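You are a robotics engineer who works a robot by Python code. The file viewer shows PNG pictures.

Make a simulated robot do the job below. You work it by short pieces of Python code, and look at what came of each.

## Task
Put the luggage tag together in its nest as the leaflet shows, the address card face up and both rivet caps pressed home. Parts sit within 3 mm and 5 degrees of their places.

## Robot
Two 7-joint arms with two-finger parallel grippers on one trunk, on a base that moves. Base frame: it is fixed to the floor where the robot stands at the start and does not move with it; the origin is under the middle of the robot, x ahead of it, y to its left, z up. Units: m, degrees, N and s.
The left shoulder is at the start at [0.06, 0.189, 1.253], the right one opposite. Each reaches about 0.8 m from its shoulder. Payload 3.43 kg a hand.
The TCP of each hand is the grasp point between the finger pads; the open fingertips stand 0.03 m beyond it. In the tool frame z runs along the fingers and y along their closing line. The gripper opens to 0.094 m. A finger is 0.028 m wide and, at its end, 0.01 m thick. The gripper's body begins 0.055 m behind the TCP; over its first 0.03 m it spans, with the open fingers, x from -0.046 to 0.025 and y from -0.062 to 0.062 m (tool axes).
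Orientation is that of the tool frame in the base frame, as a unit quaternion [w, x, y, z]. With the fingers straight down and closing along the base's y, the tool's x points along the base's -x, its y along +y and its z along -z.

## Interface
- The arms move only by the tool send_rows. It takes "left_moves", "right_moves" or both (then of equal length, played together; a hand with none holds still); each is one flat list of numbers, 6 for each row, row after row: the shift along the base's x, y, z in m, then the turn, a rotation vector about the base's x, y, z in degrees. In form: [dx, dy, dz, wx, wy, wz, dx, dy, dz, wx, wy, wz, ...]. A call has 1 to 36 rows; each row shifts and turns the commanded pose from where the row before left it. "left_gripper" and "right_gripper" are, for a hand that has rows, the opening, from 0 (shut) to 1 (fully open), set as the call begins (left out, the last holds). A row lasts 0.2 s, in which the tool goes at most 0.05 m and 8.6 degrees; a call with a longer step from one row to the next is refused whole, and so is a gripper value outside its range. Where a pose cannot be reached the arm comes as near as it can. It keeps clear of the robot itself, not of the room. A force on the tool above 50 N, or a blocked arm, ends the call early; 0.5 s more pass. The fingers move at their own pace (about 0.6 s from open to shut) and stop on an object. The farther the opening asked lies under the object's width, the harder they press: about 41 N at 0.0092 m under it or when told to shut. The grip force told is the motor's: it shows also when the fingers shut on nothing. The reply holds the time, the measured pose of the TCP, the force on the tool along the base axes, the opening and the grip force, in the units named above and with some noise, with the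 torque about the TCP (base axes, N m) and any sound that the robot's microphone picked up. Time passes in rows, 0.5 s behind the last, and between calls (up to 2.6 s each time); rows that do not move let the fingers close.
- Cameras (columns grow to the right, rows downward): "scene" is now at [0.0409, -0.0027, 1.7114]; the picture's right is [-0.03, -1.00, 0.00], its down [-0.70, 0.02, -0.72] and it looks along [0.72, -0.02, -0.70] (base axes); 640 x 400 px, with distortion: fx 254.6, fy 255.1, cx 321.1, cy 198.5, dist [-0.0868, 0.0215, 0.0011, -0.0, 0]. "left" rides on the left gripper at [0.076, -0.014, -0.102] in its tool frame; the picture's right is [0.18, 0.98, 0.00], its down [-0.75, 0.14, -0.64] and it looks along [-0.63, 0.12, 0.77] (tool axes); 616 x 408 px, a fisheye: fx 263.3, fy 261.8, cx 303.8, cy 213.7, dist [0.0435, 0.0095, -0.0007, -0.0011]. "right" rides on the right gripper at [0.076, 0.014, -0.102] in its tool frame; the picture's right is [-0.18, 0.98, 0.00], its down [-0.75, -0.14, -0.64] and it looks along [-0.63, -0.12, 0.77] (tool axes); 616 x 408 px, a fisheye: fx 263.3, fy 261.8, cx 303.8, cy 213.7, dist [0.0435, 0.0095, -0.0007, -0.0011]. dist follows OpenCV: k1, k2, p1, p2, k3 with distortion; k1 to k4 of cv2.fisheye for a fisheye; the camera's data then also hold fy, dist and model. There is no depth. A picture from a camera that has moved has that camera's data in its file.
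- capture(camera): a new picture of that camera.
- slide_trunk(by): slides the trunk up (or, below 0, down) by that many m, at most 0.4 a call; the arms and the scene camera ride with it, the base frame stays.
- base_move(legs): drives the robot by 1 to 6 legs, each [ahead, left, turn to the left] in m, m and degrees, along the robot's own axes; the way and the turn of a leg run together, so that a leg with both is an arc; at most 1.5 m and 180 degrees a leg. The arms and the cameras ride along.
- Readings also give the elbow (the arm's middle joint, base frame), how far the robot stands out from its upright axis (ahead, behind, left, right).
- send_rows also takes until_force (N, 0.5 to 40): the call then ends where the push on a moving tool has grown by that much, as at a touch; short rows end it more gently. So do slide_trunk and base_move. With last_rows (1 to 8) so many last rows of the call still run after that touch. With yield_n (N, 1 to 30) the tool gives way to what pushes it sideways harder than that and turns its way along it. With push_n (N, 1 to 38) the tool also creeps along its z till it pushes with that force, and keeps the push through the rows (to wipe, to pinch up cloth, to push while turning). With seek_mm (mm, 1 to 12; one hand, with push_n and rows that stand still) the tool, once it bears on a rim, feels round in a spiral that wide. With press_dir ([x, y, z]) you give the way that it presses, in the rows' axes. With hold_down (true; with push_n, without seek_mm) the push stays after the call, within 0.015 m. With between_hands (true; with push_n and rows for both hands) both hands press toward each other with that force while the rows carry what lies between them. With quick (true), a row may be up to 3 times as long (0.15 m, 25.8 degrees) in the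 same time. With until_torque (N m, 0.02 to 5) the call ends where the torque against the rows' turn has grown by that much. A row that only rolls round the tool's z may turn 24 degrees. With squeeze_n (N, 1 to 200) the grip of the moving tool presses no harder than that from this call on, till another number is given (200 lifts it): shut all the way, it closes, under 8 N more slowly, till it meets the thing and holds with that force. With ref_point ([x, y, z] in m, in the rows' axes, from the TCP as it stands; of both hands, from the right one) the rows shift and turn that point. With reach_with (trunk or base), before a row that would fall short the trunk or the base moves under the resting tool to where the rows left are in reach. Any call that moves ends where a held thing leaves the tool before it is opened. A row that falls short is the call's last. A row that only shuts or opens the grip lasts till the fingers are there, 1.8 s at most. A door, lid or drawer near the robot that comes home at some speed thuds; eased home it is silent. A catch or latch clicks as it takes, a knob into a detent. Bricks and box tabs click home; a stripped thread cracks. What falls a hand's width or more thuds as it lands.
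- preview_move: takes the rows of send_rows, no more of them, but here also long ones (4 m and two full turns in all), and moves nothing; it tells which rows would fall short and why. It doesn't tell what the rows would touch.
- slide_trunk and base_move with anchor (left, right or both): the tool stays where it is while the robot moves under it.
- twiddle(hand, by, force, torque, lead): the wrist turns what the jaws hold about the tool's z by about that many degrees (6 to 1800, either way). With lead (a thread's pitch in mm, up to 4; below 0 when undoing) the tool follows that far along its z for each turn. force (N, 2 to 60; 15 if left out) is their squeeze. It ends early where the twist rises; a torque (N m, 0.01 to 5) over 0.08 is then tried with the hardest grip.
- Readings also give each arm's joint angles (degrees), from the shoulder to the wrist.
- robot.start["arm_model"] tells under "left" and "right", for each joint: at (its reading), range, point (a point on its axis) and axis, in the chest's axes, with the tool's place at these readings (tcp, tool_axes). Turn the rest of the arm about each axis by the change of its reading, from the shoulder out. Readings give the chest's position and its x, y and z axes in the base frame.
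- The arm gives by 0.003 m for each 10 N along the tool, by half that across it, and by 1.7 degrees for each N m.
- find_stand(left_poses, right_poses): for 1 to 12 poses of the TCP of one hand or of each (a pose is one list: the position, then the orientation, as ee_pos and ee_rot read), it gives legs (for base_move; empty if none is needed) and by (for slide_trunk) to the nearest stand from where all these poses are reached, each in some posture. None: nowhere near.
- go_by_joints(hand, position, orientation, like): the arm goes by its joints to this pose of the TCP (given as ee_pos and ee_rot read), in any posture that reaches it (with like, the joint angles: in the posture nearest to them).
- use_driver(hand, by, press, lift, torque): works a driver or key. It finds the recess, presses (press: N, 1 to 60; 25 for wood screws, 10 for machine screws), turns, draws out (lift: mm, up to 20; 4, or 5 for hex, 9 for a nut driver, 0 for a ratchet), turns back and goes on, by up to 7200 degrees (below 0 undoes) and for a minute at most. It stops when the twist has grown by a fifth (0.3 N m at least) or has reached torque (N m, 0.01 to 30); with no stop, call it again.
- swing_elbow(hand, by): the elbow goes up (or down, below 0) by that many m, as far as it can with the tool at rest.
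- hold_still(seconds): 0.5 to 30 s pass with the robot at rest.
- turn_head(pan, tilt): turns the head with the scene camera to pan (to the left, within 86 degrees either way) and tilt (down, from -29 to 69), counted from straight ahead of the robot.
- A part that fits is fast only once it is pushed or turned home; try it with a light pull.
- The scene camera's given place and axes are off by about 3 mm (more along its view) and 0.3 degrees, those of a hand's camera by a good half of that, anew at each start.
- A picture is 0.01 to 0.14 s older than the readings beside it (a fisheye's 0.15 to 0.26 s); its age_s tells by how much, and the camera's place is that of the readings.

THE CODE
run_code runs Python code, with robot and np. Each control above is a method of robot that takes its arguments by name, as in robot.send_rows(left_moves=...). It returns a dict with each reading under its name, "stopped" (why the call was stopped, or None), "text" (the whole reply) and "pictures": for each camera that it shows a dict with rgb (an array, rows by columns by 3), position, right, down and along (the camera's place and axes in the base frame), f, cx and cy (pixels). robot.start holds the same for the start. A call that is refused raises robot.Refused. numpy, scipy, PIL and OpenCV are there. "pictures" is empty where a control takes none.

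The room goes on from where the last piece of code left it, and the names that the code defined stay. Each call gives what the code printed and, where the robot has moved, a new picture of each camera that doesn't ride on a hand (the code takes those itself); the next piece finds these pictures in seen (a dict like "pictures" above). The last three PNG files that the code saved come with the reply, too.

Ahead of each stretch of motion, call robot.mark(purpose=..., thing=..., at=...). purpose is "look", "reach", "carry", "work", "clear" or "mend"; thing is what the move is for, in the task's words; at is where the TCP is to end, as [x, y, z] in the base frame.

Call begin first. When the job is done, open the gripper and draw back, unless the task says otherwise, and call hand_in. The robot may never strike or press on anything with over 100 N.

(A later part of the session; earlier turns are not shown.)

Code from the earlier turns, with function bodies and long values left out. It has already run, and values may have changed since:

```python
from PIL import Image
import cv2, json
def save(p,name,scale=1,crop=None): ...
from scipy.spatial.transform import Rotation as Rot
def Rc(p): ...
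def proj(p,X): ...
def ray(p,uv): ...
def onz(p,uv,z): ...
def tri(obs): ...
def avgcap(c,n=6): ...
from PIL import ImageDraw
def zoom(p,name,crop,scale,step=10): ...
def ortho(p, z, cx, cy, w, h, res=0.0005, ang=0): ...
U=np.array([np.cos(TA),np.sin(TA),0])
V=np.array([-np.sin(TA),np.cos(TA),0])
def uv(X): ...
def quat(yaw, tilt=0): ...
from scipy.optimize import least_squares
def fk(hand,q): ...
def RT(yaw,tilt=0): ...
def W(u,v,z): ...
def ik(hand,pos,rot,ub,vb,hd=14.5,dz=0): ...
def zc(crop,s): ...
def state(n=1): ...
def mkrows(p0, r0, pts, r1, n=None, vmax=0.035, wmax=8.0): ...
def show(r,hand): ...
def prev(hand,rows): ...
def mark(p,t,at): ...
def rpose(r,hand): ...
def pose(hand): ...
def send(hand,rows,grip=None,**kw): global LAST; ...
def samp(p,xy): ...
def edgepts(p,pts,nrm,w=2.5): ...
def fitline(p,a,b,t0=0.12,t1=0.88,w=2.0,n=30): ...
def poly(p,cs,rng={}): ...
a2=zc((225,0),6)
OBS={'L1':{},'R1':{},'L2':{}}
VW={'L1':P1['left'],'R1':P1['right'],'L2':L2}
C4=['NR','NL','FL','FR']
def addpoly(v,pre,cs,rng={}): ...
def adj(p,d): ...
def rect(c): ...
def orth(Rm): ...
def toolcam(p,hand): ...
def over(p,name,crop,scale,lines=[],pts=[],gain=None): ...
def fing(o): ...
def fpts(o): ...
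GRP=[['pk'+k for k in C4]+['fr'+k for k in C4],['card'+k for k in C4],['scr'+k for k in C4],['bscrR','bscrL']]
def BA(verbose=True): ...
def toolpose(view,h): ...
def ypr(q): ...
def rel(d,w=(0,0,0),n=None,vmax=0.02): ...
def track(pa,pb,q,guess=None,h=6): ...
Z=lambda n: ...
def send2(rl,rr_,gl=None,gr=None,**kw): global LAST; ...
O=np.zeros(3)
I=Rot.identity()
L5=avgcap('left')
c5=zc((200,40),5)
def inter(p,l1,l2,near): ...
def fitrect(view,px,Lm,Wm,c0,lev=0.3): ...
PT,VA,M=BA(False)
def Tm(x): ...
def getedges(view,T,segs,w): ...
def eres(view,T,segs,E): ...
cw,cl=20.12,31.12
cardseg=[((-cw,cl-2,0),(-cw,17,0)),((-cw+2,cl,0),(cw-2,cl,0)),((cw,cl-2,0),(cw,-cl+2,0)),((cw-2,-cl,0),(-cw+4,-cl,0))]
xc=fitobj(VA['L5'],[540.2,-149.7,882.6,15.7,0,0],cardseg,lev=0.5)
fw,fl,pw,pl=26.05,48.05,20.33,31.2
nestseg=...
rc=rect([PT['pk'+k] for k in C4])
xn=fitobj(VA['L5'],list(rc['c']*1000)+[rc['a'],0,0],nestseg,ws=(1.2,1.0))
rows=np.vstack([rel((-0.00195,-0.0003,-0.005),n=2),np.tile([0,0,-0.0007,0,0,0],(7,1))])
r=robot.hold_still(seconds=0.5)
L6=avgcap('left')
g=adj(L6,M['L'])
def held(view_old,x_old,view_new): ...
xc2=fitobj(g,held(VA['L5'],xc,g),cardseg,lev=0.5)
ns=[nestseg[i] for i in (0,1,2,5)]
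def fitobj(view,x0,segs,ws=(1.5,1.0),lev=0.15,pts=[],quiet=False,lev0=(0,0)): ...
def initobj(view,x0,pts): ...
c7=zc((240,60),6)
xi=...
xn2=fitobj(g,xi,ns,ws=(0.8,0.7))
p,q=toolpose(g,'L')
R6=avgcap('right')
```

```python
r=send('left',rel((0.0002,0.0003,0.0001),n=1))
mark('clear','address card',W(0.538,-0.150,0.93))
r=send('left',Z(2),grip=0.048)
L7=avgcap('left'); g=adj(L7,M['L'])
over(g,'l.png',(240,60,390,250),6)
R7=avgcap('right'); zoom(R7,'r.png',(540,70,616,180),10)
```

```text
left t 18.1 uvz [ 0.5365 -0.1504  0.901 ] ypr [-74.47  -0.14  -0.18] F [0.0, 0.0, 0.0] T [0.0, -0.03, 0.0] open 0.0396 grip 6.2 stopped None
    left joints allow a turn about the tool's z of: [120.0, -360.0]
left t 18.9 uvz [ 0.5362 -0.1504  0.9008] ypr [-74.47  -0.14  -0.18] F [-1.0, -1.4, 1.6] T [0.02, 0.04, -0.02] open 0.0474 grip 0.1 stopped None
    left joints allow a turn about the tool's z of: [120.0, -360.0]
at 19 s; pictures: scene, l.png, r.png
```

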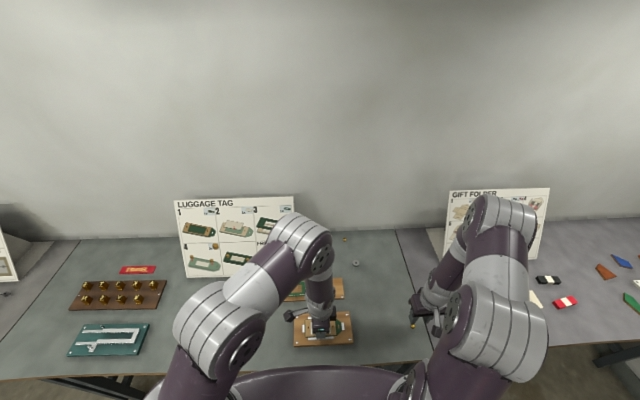

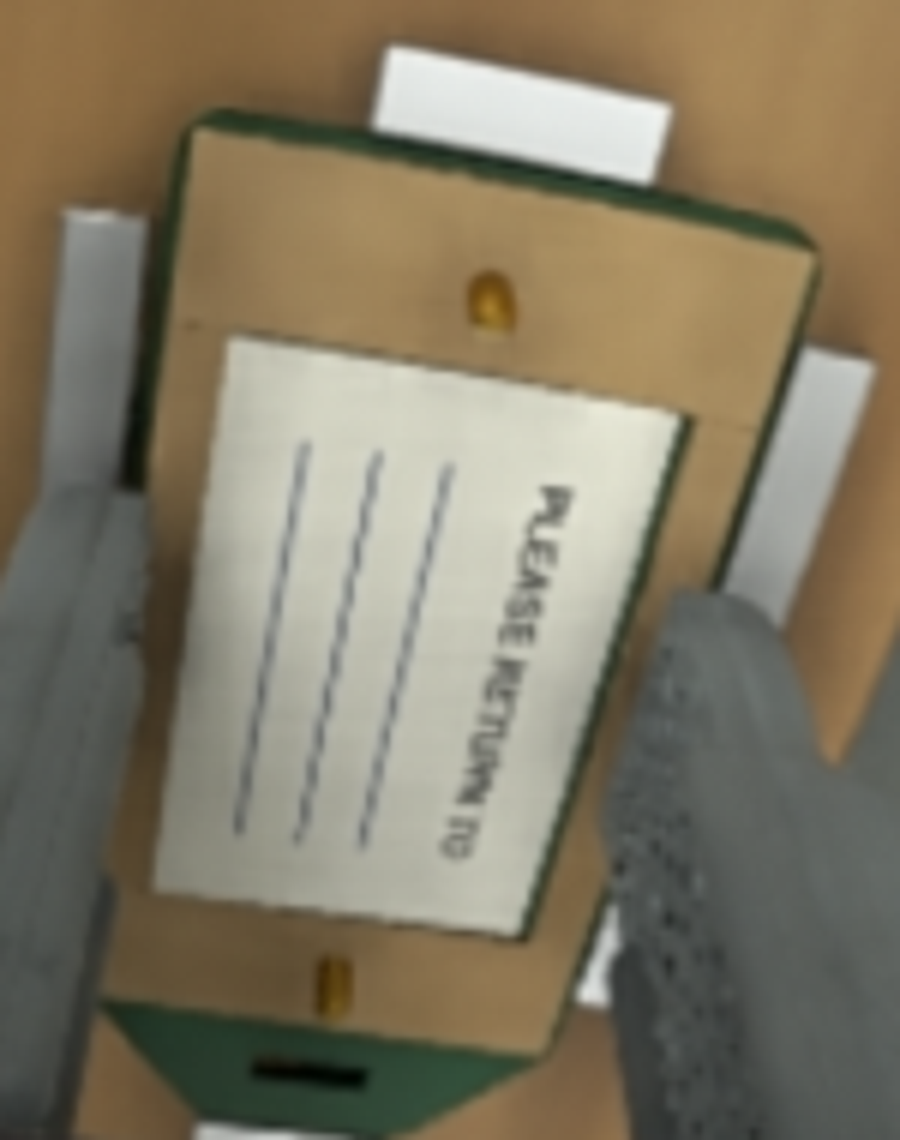

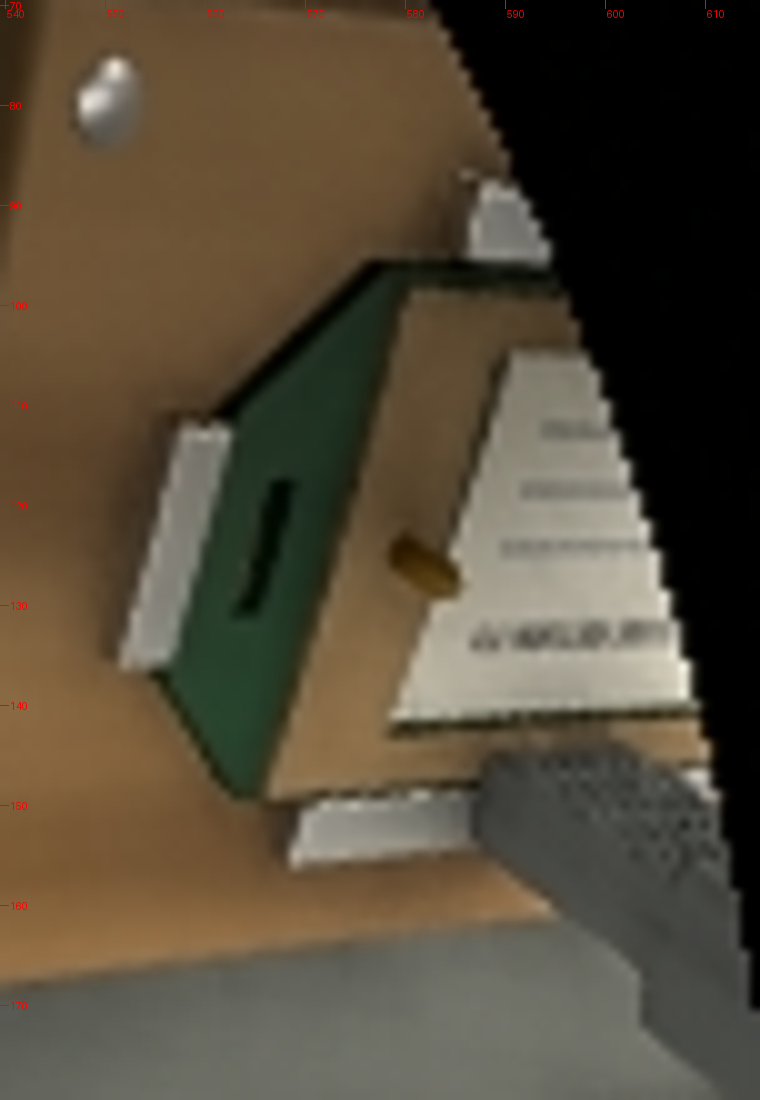

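```python
xi=initobj(g,xn,[((-fw,fl,0),c7(193,127)),((fw,fl,0),c7(814,252)),((fw,-fl,0),c7(544,1057)),((-fw,-fl,0),c7(100,999))]); print(xi)
ns7=[((-fw+2,fl,0),(fw-2,fl,0)),((-fw,fl-2,0),(-fw,17,0)),((fw,fl-2,0),(fw,17,0)),((-fw+3,-fl,0),(fw-2,-fl,0)),((fw,-fl+2,0),(fw,-25,0))]
xn3=fitobj(g,xi,ns7,ws=(0.8,0.7))
def rectify(view,x,a0,a1,b0,b1,res=0.1,z=0):
    aa,bb=np.meshgrid(np.arange(a1,a0,-res),np.arange(b1,b0,-res),indexing='ij')
    X=Tm(x)(np.stack([aa,bb,0*aa+z],-1).reshape(-1,3)); q=proj(view,X).reshape(aa.shape+(2,)).astype(np.float32)
    return cv2.remap(view['rgb'],q[...,0],q[...,1],cv2.INTER_CUBIC)
def prof(view,x,b0,b1,a0=-30,a1=30):
    return np.arange(a1,a0,-0.1),rectify(view,x,a0,a1,b0,b1).astype(float).mean(1)
for b0,b1 in [(18,29),(-29,-20)]:
    a,pv=prof(g,x=xn3,b0=b0,b1=b1)
    for lo,hi in [(18.6,22.2),(-22.2,-18.6)]:
        m=np.where((a>lo)&(a<hi))[0][::2]; print([(round(a[i],1),int(pv[i,0]),int(pv[i,2])) for i in m])
cs7=[((-cw,cl-2,0),(-cw,-cl+2,0)),((-cw+2,cl,0),(cw-2,cl,0)),((cw,cl-2,0),(cw,-cl+2,0)),((cw-2,-cl,0),(-cw+2,-cl,0))]
xc3=fitobj(g,xn3+[-0.5,0,0,0,0,0],cs7,lev=3,ws=(1.0,0.7)); print(xc3-xn3)
Image.fromarray(rectify(g,xn3,-32,32,-52,52,0.08)).save('l.png')
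```

```text
[ 537.4431 -149.9892  871.251    16.0108    0.0212   -0.0409]
fit [ 537.28 -149.97  871.5    15.66    0.02    0.22] [(0.0, 0.18), (0.07, 0.11), (-0.14, 0.08), (-0.1, 0.18), (-0.09, 0.28)]
[(np.float64(22.2), 154, 88), (np.float64(22.0), 154, 89), (np.float64(21.8), 155, 89), (np.float64(21.6), 155, 90), (np.float64(21.4), 155, 91), (np.float64(21.2), 153, 91), (np.float64(21.0), 150, 91), (np.float64(20.8), 143, 88), (np.float64(20.6), 132, 82), (np.float64(20.4), 119, 75), (np.float64(20.2), 102, 66), (np.float64(20.0), 85, 56), (np.float64(19.8), 71, 47), (np.float64(19.6), 63, 46), (np.float64(19.4), 66, 53), (np.float64(19.2), 80, 69), (np.float64(19.0), 103, 94), (np.float64(18.8), 132, 123)]
[(np.float64(-18.6), 184, 169), (np.float64(-18.8), 183, 168), (np.float64(-19.0), 182, 167), (np.float64(-19.2), 182, 167), (np.float64(-19.4), 182, 166), (np.float64(-19.6), 182, 166), (np.float64(-19.8), 182, 164), (np.float64(-20.0), 180, 160), (np.float64(-20.2), 175, 152), (np.float64(-20.4), 167, 140), (np.float64(-20.6), 155, 124), (np.float64(-20.8), 143, 107), (np.float64(-21.0), 132, 92), (np.float64(-21.2), 125, 80), (np.float64(-21.4), 122, 74), (np.float64(-21.6), 122, 71), (np.float64(-21.8), 123, 70), (np.float64(-22.0), 124, 70)]
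[(np.float64(22.2), 123, 67), (np.float64(22.0), 123, 67), (np.float64(21.8), 123, 68), (np.float64(21.6), 123, 69), (np.float64(21.4), 122, 70), (np.float64(21.2), 121, 70), (np.float64(21.0), 117, 70), (np.float64(20.8), 112, 68), (np.float64(20.6), 104, 64), (np.float64(20.4), 93, 59), (np.float64(20.2), 83, 53), (np.float64(20.0), 72, 47), (np.float64(19.8), 65, 44), (np.float64(19.6), 62, 46), (np.float64(19.4), 66, 52), (np.float64(19.2), 76, 65), (np.float64(19.0), 92, 83), (np.float64(18.8), 112, 103)]
[(np.float64(-18.6), 131, 117), (np.float64(-18.8), 130, 117), (np.float64(-19.0), 130, 116), (np.float64(-19.2), 129, 116), (np.float64(-19.4), 129, 116), (np.float64(-19.6), 129, 115), (np.float64(-19.8), 129, 114), (np.float64(-20.0), 128, 112), (np.float64(-20.2), 126, 109), (np.float64(-20.4), 122, 103), (np.float64(-20.6), 115, 93), (np.float64(-20.8), 106, 82), (np.float64(-21.0), 96, 70), (np.float64(-21.2), 89, 59), (np.float64(-21.4), 84, 52), (np.float64(-21.6), 81, 47), (np.float64(-21.8), 80, 44), (np.float64(-22.0), 80, 43)]
fit [ 536.63 -150.85  869.92   15.53    2.58    0.38] [(-0.0, 0.16), (0.0, 0.14), (-0.02, 0.1), (0.02, 0.18)]
[-0.6427 -0.8801 -1.5785 -0.1231  2.5641  0.1592]
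at 19 s; pictures: l.png
```

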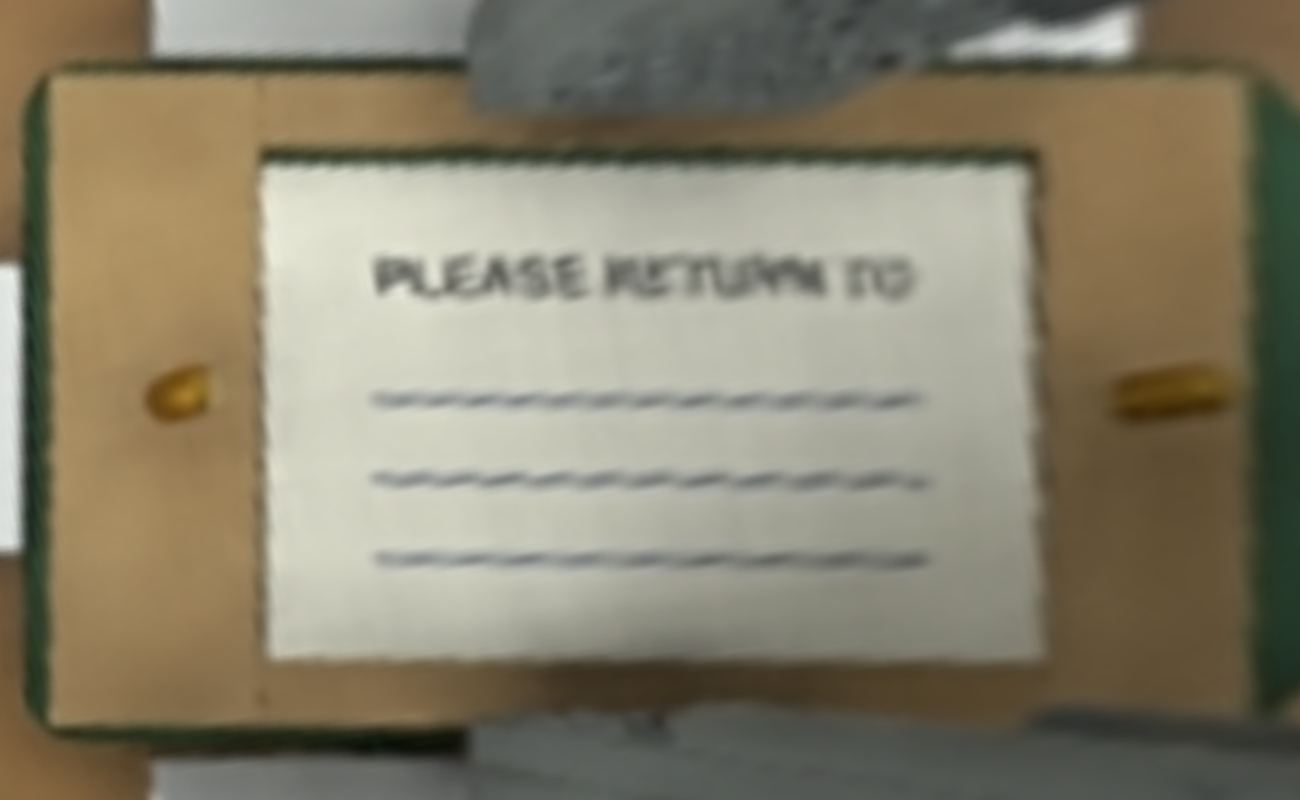

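```python
xh=held(VA['L5'],xc,g); print('finger centre vs frame',xh[:3]-xn3[:3])
du=(-19.7-((xh[0]-xn3[0])-23.9))/1000; print(du)
mark('mend','address card',W(0.537+du,-0.150,0.901))
r=send('left',np.vstack([rel((du,0,0),n=5),Z(1)]),until_force=5)
L8=avgcap('left'); g=adj(L8,M['L'])
over(g,'l.png',(230,60,380,250),6)
R8=avgcap('right'); zoom(R8,'r.png',(540,70,616,180),10)
```

```text
finger centre vs frame [-1.1114 -0.516   1.7515]
0.00531143787196363
left t 20.3 uvz [ 0.5434 -0.1486  0.8999] ypr [-74.47  -0.14  -0.18] F [0.8, 0.2, 0.2] T [0.01, -0.02, 0.0] open 0.0477 grip 0.1 stopped None
    left joints allow a turn about the tool's z of: [120.0, -360.0]
at 20 s; pictures: scene, l.png, r.png
```

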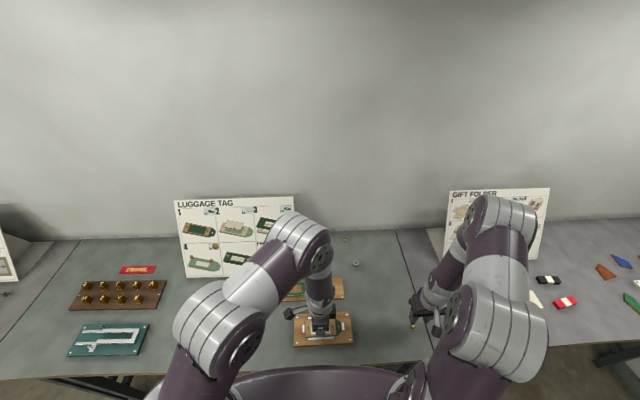

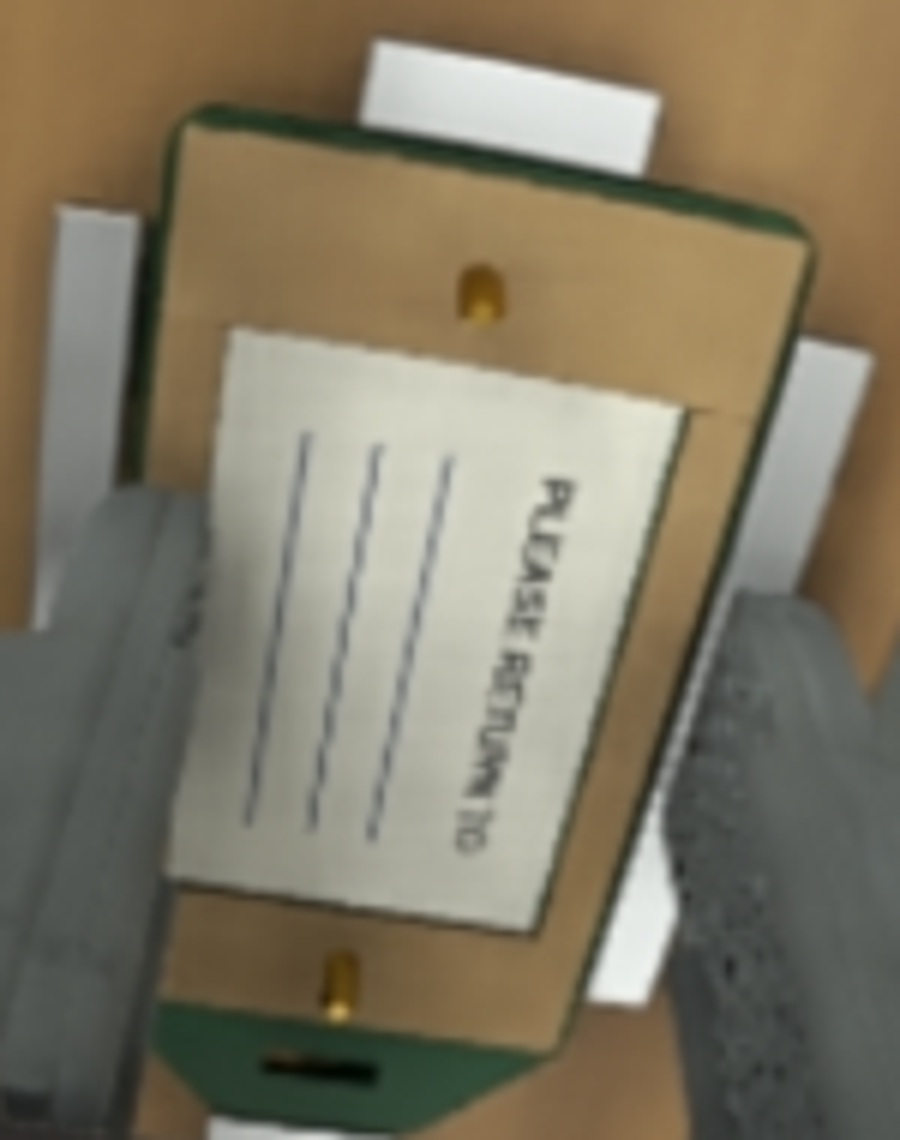

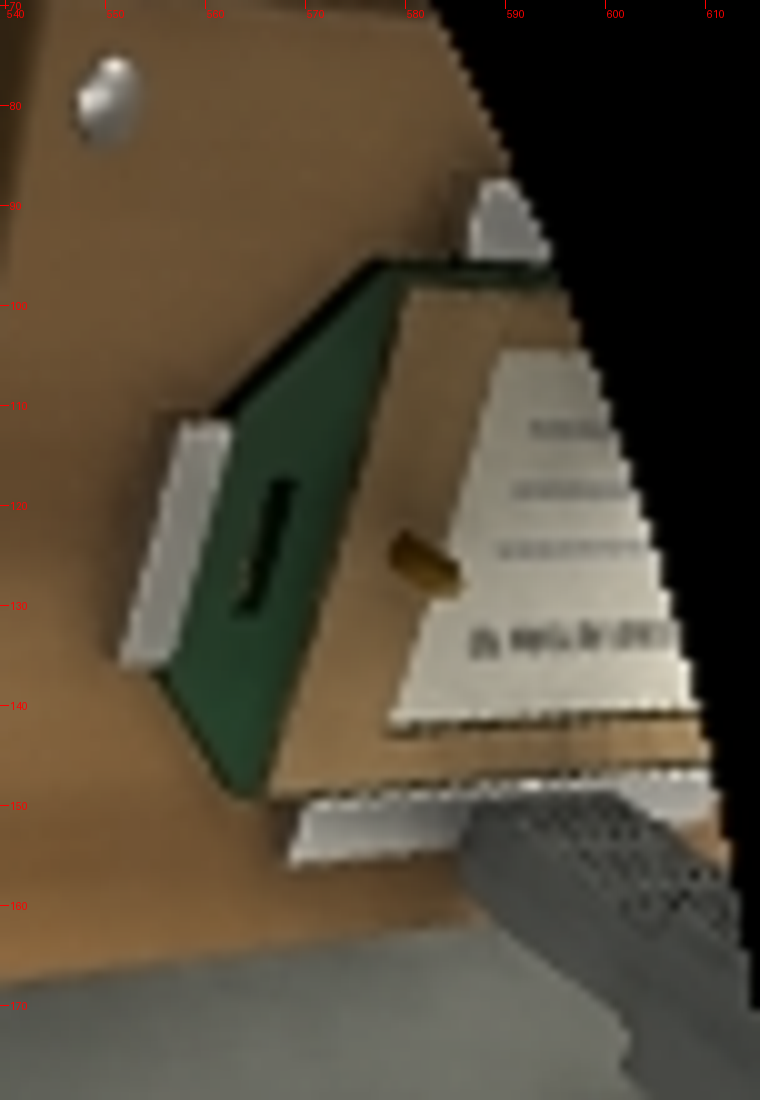

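```python
c8=zc((230,60),6)
xi=initobj(g,xn,[((-fw,fl,0),c8(185,124)),((fw,fl,0),c8(810,243)),((fw,-fl,0),c8(556,1052))]); print(xi)
ns8=[((-fw+2,fl,0),(fw-2,fl,0)),((-fw,fl-2,0),(-fw,17,0)),((fw,fl-2,0),(fw,-fl+2,0)),((-17,-fl,0),(fw-2,-fl,0))]
xn4=fitobj(g,xi,ns8,ws=(0.8,0.7))
xc4=fitobj(g,xn4+[0,0,-0.5,0,0,0],cardseg,lev=3,ws=(1.0,0.7)); print(xc4-xn4)
Image.fromarray(rectify(g,xn4,-32,32,-52,52,0.08)).save('l.png')
zoom(L5,'c.png',(465,5,590,195),6)
for k in ['holeL','holeR','covNL']: print(k,uv(PT[k]))
```

```text
[ 537.7516 -148.9532  871.9709   15.7727   -0.0041    0.0407]
fit [ 537.51 -148.9   872.48   15.58   -0.01    0.28] [(0.09, 0.17), (0.08, 0.11), (0.0, 0.12), (-0.11, 0.17)]
fit [ 537.42 -149.93  869.64   15.56    0.25   -0.03] [(-0.03, 0.18), (0.0, 0.15), (0.01, 0.11), (-0.01, 0.12)]
[-0.0934 -1.0349 -2.8311 -0.0171  0.258  -0.3047]
holeL [ 0.6737 -0.0245  0.8691]
holeR [ 0.6759 -0.1013  0.8681]
covNL [ 0.6469 -0.0144  0.8666]
at 20 s; pictures: l.png, c.png
```

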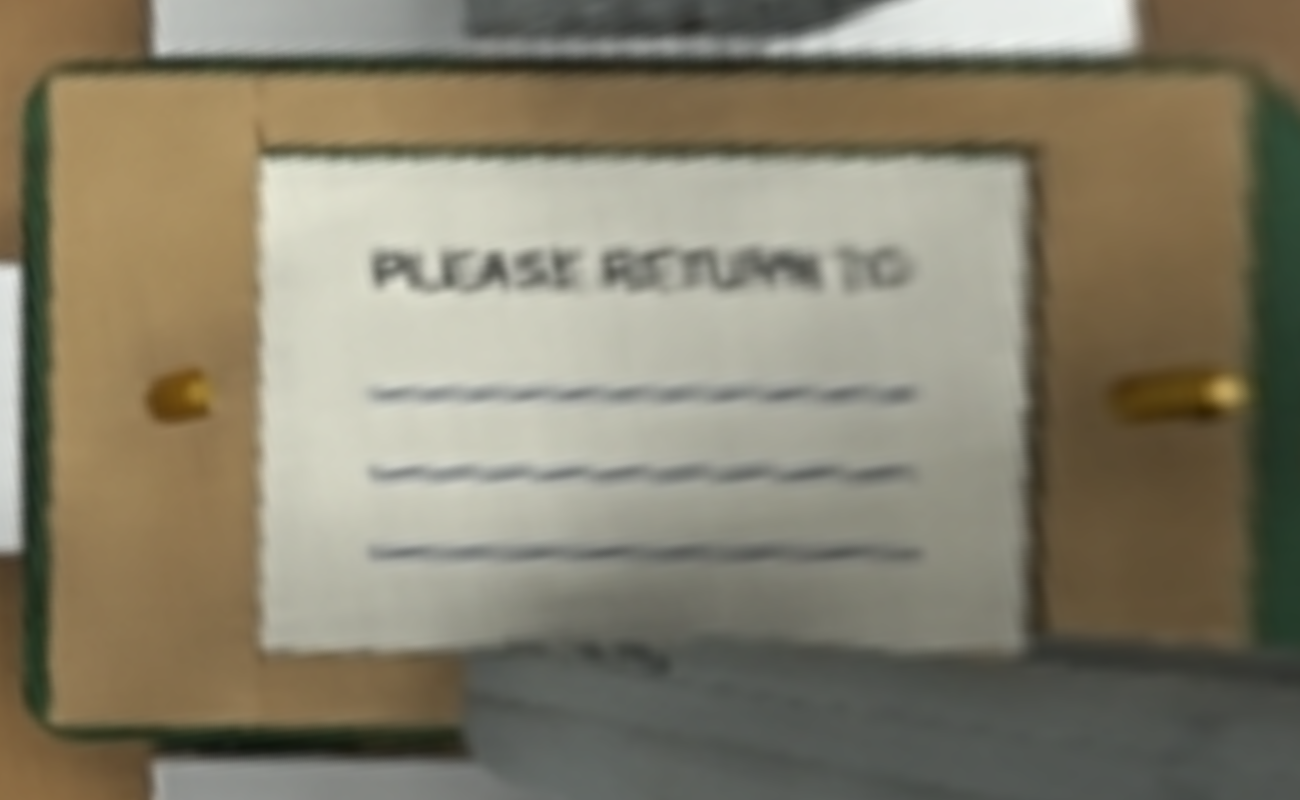

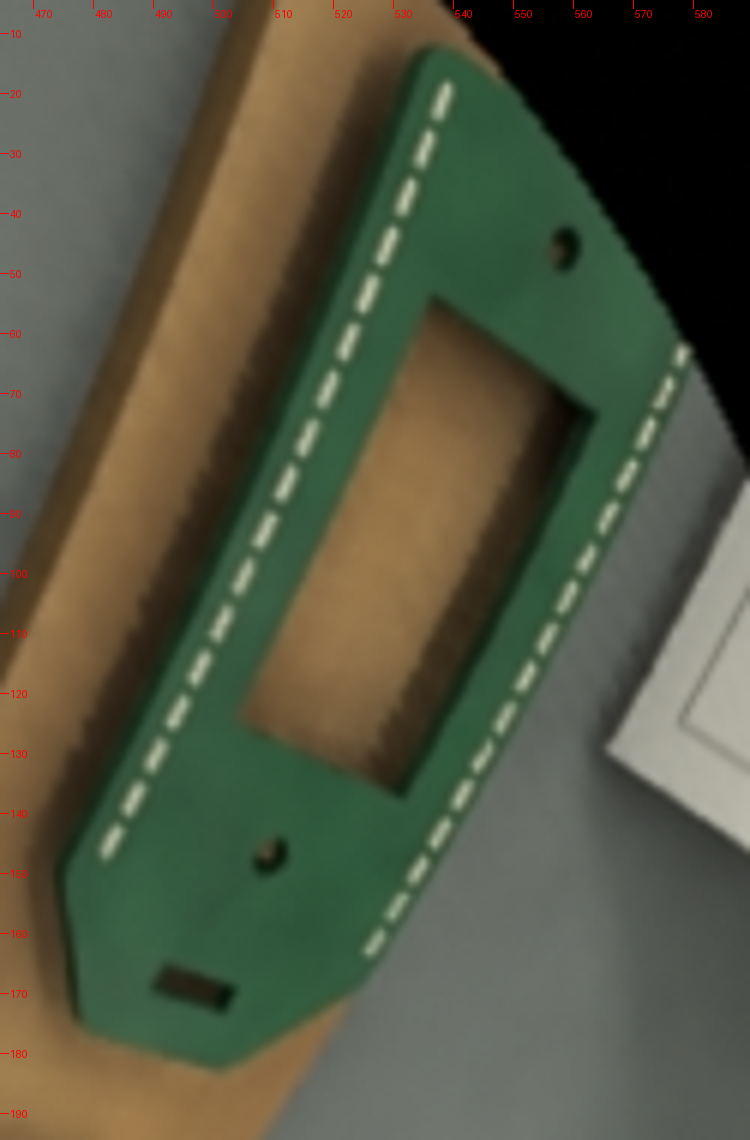

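```python
p,q=toolpose(g,'L'); cur=uv(p)-xn4[:3]/1000+np.array([0.5385,-0.1499,0.8716]); print(cur,ypr(q))
d=np.array([0.6749,-0.068,0])-cur; d[2]=0.8937-0.9005; print(d)
mark('reach','front cover',W(0.675,-0.068,0.894))
r=send('left',np.array([[0,0,0.003,0,0,0]]))if False else None
rows=mkrows(O,I,[W(0,0,0.06),W(d[0],d[1],0.055),W(*d)],None,n=11)
r=send('left',np.vstack([rows,Z(2)]),grip=0.070)
L9=avgcap('left'); g=adj(L9,M['L']); zoom(L9,'l.png',(210,50,410,260),5)
```

```text
[ 0.5435 -0.1493  0.9004] [-74.38  -0.08  -0.21]
[ 0.1314  0.0813 -0.0068]
left t 23.0 uvz [ 0.6743 -0.0672  0.8913] ypr [-74.47  -0.14  -0.18] F [0.2, 0.1, 0.3] T [-0.02, 0.0, 0.0] open 0.0695 grip 0.1 stopped None
    left joints allow a turn about the tool's z of: [100.0, -240.0]
at 23 s; pictures: scene, l.png
```

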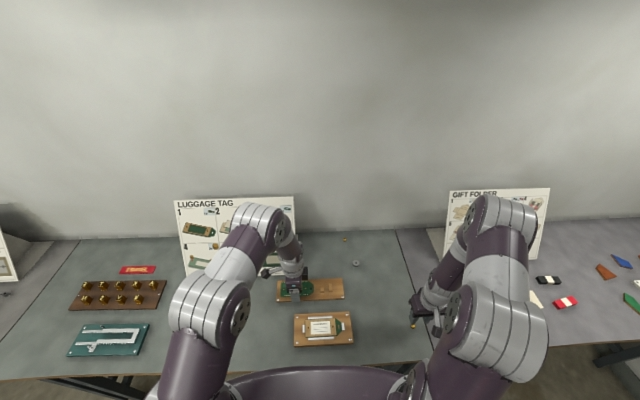

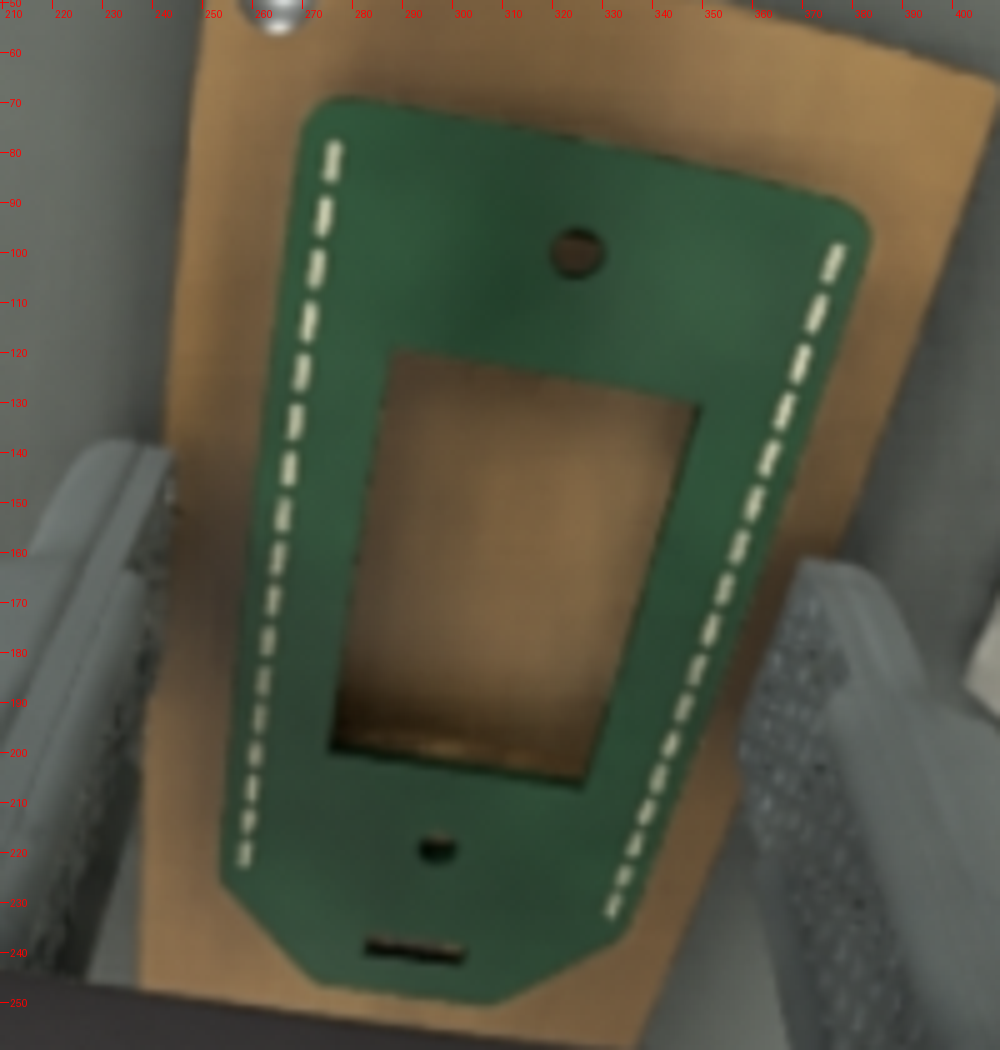

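```python
c9=zc((210,50),5); k5=zc((465,5),6)
VW['L9']=L9; OBS['L9']={'holeL':c9(578,253),'holeR':c9(437,850),'winNL':c9(388,347),'winFL':c9(704,404),'winFR':c9(586,793),'winNR':c9(328,752),'stNL':c9(333,160),'stNR':c9(245,855),'stFR':c9(614,905)}
OBS['L5'].update({'holeL':k5(564,249),'holeR':k5(270,856),'winNL':k5(432,295),'winFL':k5(599,413),'winFR':k5(405,799),'winNR':k5(238,720),'stNL':k5(443,94),'stNR':k5(110,845),'stFR':k5(374,943)})
OBS['L2'].update({'stNR':a2(392,191),'stFR':a2(863,294)})
for v in ['L1','R1']:
    OBS[v].pop('holeL',None);OBS[v].pop('holeR',None)
GRP.append(['holeL','holeR']+['win'+k for k in C4]+['stNL','stNR','stFR'])
PT,VA,M=BA(False)
for k in GRP[-1]: print(k,uv(PT[k]),[np.round(proj(VA[v],PT[k])[0]-OBS[v][k],1).tolist() for v in OBS if k in OBS[v]])
for pre in ['win','pk','card']: print(pre,rect([PT[pre+k] for k in C4]))
print(np.linalg.norm(PT['holeL']-PT['holeR']),np.linalg.norm(PT['postL']-PT['postR']))
p,q=toolpose(VA['L9'],'L'); print(uv(p),ypr(q),uv(p+q.apply([0,0,0.03])))
hc=(PT['holeL']+PT['holeR'])/2; dd=PT['holeL']-PT['holeR']
xv=np.r_[hc@U*1000,hc@V*1000,hc[2]*1000,np.degrees(np.arctan2(dd[1],dd[0]))-90,0,0]; print(xv,q.inv().apply(hc-p))
def gridimg(view,x,name,a=(-32,32),b=(-72,54),res=0.1,z=0,gain=1.0):
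    im=Image.fromarray(np.clip(rectify(view,x,*a,*b,res,z)*gain,0,255).astype(np.uint8)); d=ImageDraw.Draw(im)
    for t in range(-70,71,10):
        d.line([((b[1]-t)/res,0),((b[1]-t)/res,10)],fill='red'); d.text(((b[1]-t)/res+2,10),str(t),fill='red')
        d.line([(0,(a[1]-t)/res),(10,(a[1]-t)/res)],fill='red'); d.text((12,(a[1]-t)/res),str(t),fill='red')
    im.save(name)
gridimg(VA['L9'],xv,'l.png',gain=1.5)
```

```text
{'L': array([-0.8666, -0.7438,  0.398 , -0.1088,  0.0816, -0.1005]), 'R': array([ 2.5494,  1.0211,  2.2656, -0.0334, -0.125 ,  0.1253])} [ 0.8519 -0.2269]
{'L1': [0.84, -0.02, -1.26, -0.06, 0.04, 0.1], 'R1': [1.01, -0.2, -1.42, 0.04, 0.01, 0.02], 'L2': [-0.21, -0.11, 1.27, 0.01, -0.04, -0.0], 'L3b': [-0.15, -1.15, -0.13, 0.04, -0.02, -0.09], 'L5': [0.39, 0.31, 0.3, -0.03, 0.15, -0.02], 'R5': [0.02, 1.92, 1.33, -0.07, -0.07, 0.14], 'L9': [-0.27, 1.25, 0.75, -0.03, -0.01, -0.0]}
holeL [ 0.6746 -0.0235  0.8683] [[0.3, -0.1], [-0.1, 0.1]]
holeR [ 0.676  -0.1009  0.8683] [[-0.2, 0.0], [0.1, -0.0], [0.2, 0.0], [-0.1, 0.1]]
winNR [ 0.6603 -0.0881  0.8683] [[-0.1, -0.1], [0.1, 0.1]]
winNL [ 0.6588 -0.0368  0.8683] [[-0.2, -0.6], [0.2, 0.3]]
winFL [ 0.6909 -0.0359  0.8683] [[0.4, -0.0], [-0.1, 0.1]]
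winFR [ 0.6921 -0.0877  0.8683] [[0.2, 0.3], [-0.1, -0.2]]
stNL [ 0.6503 -0.0189  0.8683] [[-0.2, 0.7], [-0.0, -0.4]]
stNR [ 0.652  -0.1068  0.8683] [[0.1, 0.3], [-0.1, -0.5], [0.1, -0.0]]
stFR [ 0.7009 -0.1057  0.8683] [[0.0, -0.1], [-0.2, 0.1], [0.1, 0.1]]
win {'c': array([ 0.6755, -0.0621,  0.8683]), 'L': np.float64(51.53), 'Wd': np.float64(31.92), 'a': np.float64(15.97), 'b': np.float64(15.74)}
pk {'c': array([ 0.538 , -0.1497,  0.8711]), 'L': np.float64(62.51), 'Wd': np.float64(40.74), 'a': np.float64(15.67), 'b': np.float64(15.66)}
card {'c': array([ 0.6778, -0.1751,  0.8656]), 'L': np.float64(62.4), 'Wd': np.float64(40.39), 'a': np.float64(15.6), 'b': np.float64(15.7)}
0.07748974359251967 0.07719515898154429
[ 0.6742 -0.0675  0.8927] [-74.38  -0.23  -0.13] [ 0.6741 -0.0677  0.8627]
[675.3402 -62.2082 868.3097  15.5282   0.       0.    ] [0.0054 0.0013 0.0244]
at 23 s; pictures: l.png
```

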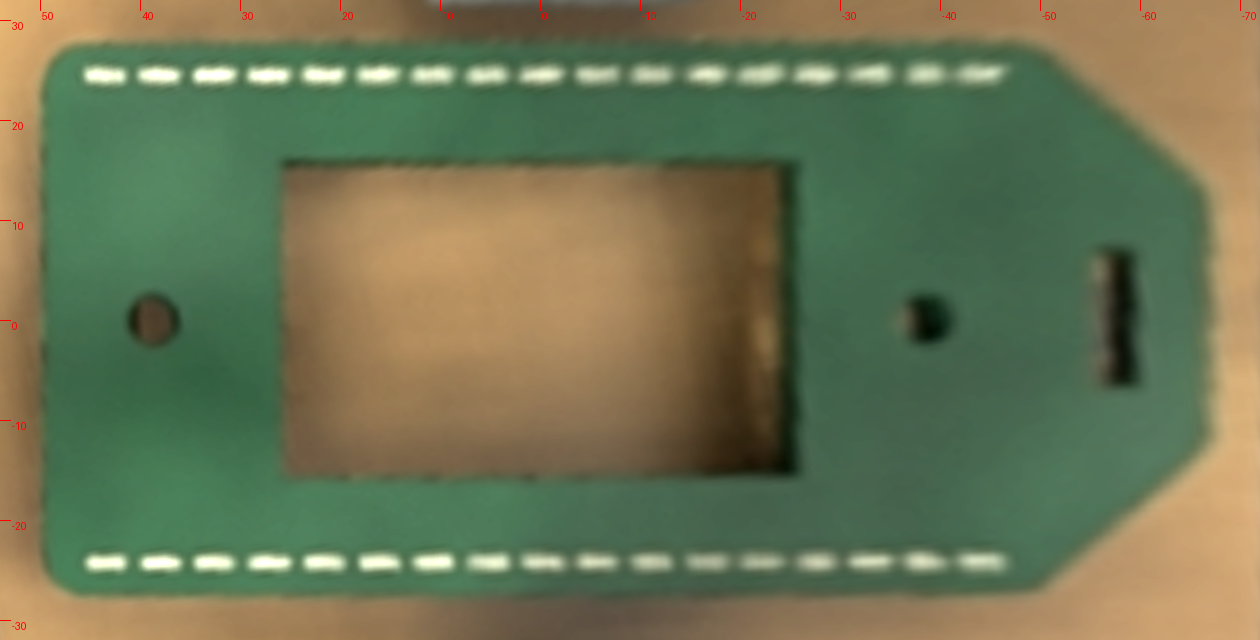

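```python
r=send('left',np.vstack([rel((0.0012,0,0.0013),n=1),Z(6)]),grip=0.0,squeeze_n=12)
L10=avgcap('left'); g=adj(L10,M['L']); zoom(L10,'l.png',(210,50,410,260),5)
```

```text
left t 24.5 uvz [ 0.675  -0.0689  0.8948] ypr [-74.31  -0.09   0.07] F [-0.3, 1.2, 2.8] T [-0.02, 0.07, -0.01] open 0.0554 grip 10.4 stopped None
    left joints allow a turn about the tool's z of: [100.0, -240.0]
at 25 s; pictures: scene, l.png
```

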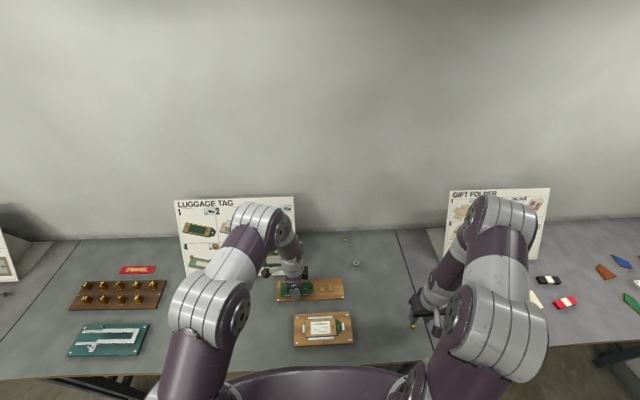

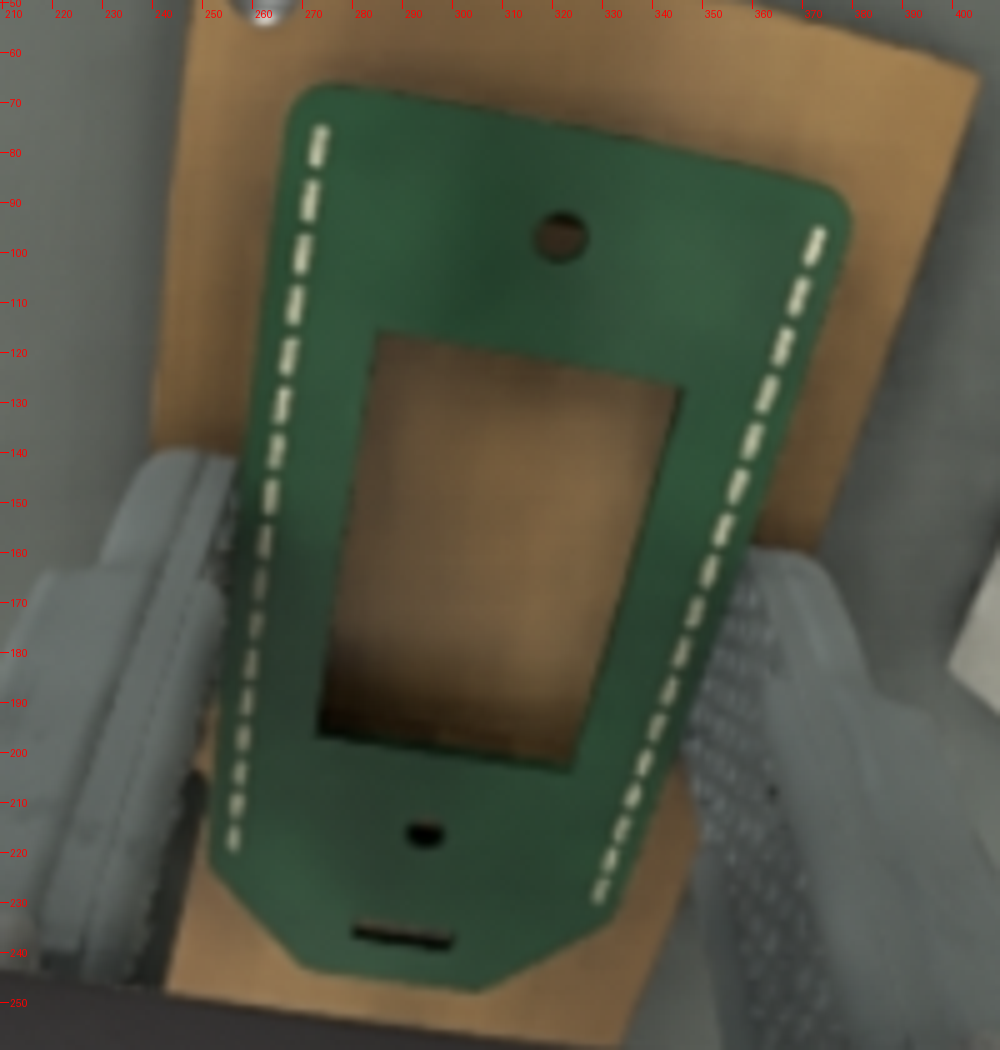

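```python
d=np.array([0.5384-0.6753,-0.1497+0.0622,0.0177])
mark('carry','front cover',W(0.5384,-0.156,0.900))
rows=mkrows(O,I,[W(0,0,0.055),W(d[0],d[1],0.065),W(*d)],None,n=11)
r=send('left',np.vstack([rows,Z(2)]))
L11=avgcap('left'); g=adj(L11,M['L']); zoom(L11,'l.png',(210,0,430,260),5)
zoom(L8,'l8.png',(210,0,430,260),5)
R11=avgcap('right'); zoom(R11,'r.png',(540,70,616,180),10)
```

```text
left t 27.2 uvz [ 0.5364 -0.1552  0.9122] ypr [-74.31  -0.16  -0.02] F [-0.1, 0.5, 0.2] T [0.0, 0.02, 0.0] open 0.0554 grip 9.4 stopped None
    left joints allow a turn about the tool's z of: [120.0, -240.0]
at 27 s; pictures: scene, l.png, l8.png, r.png
```

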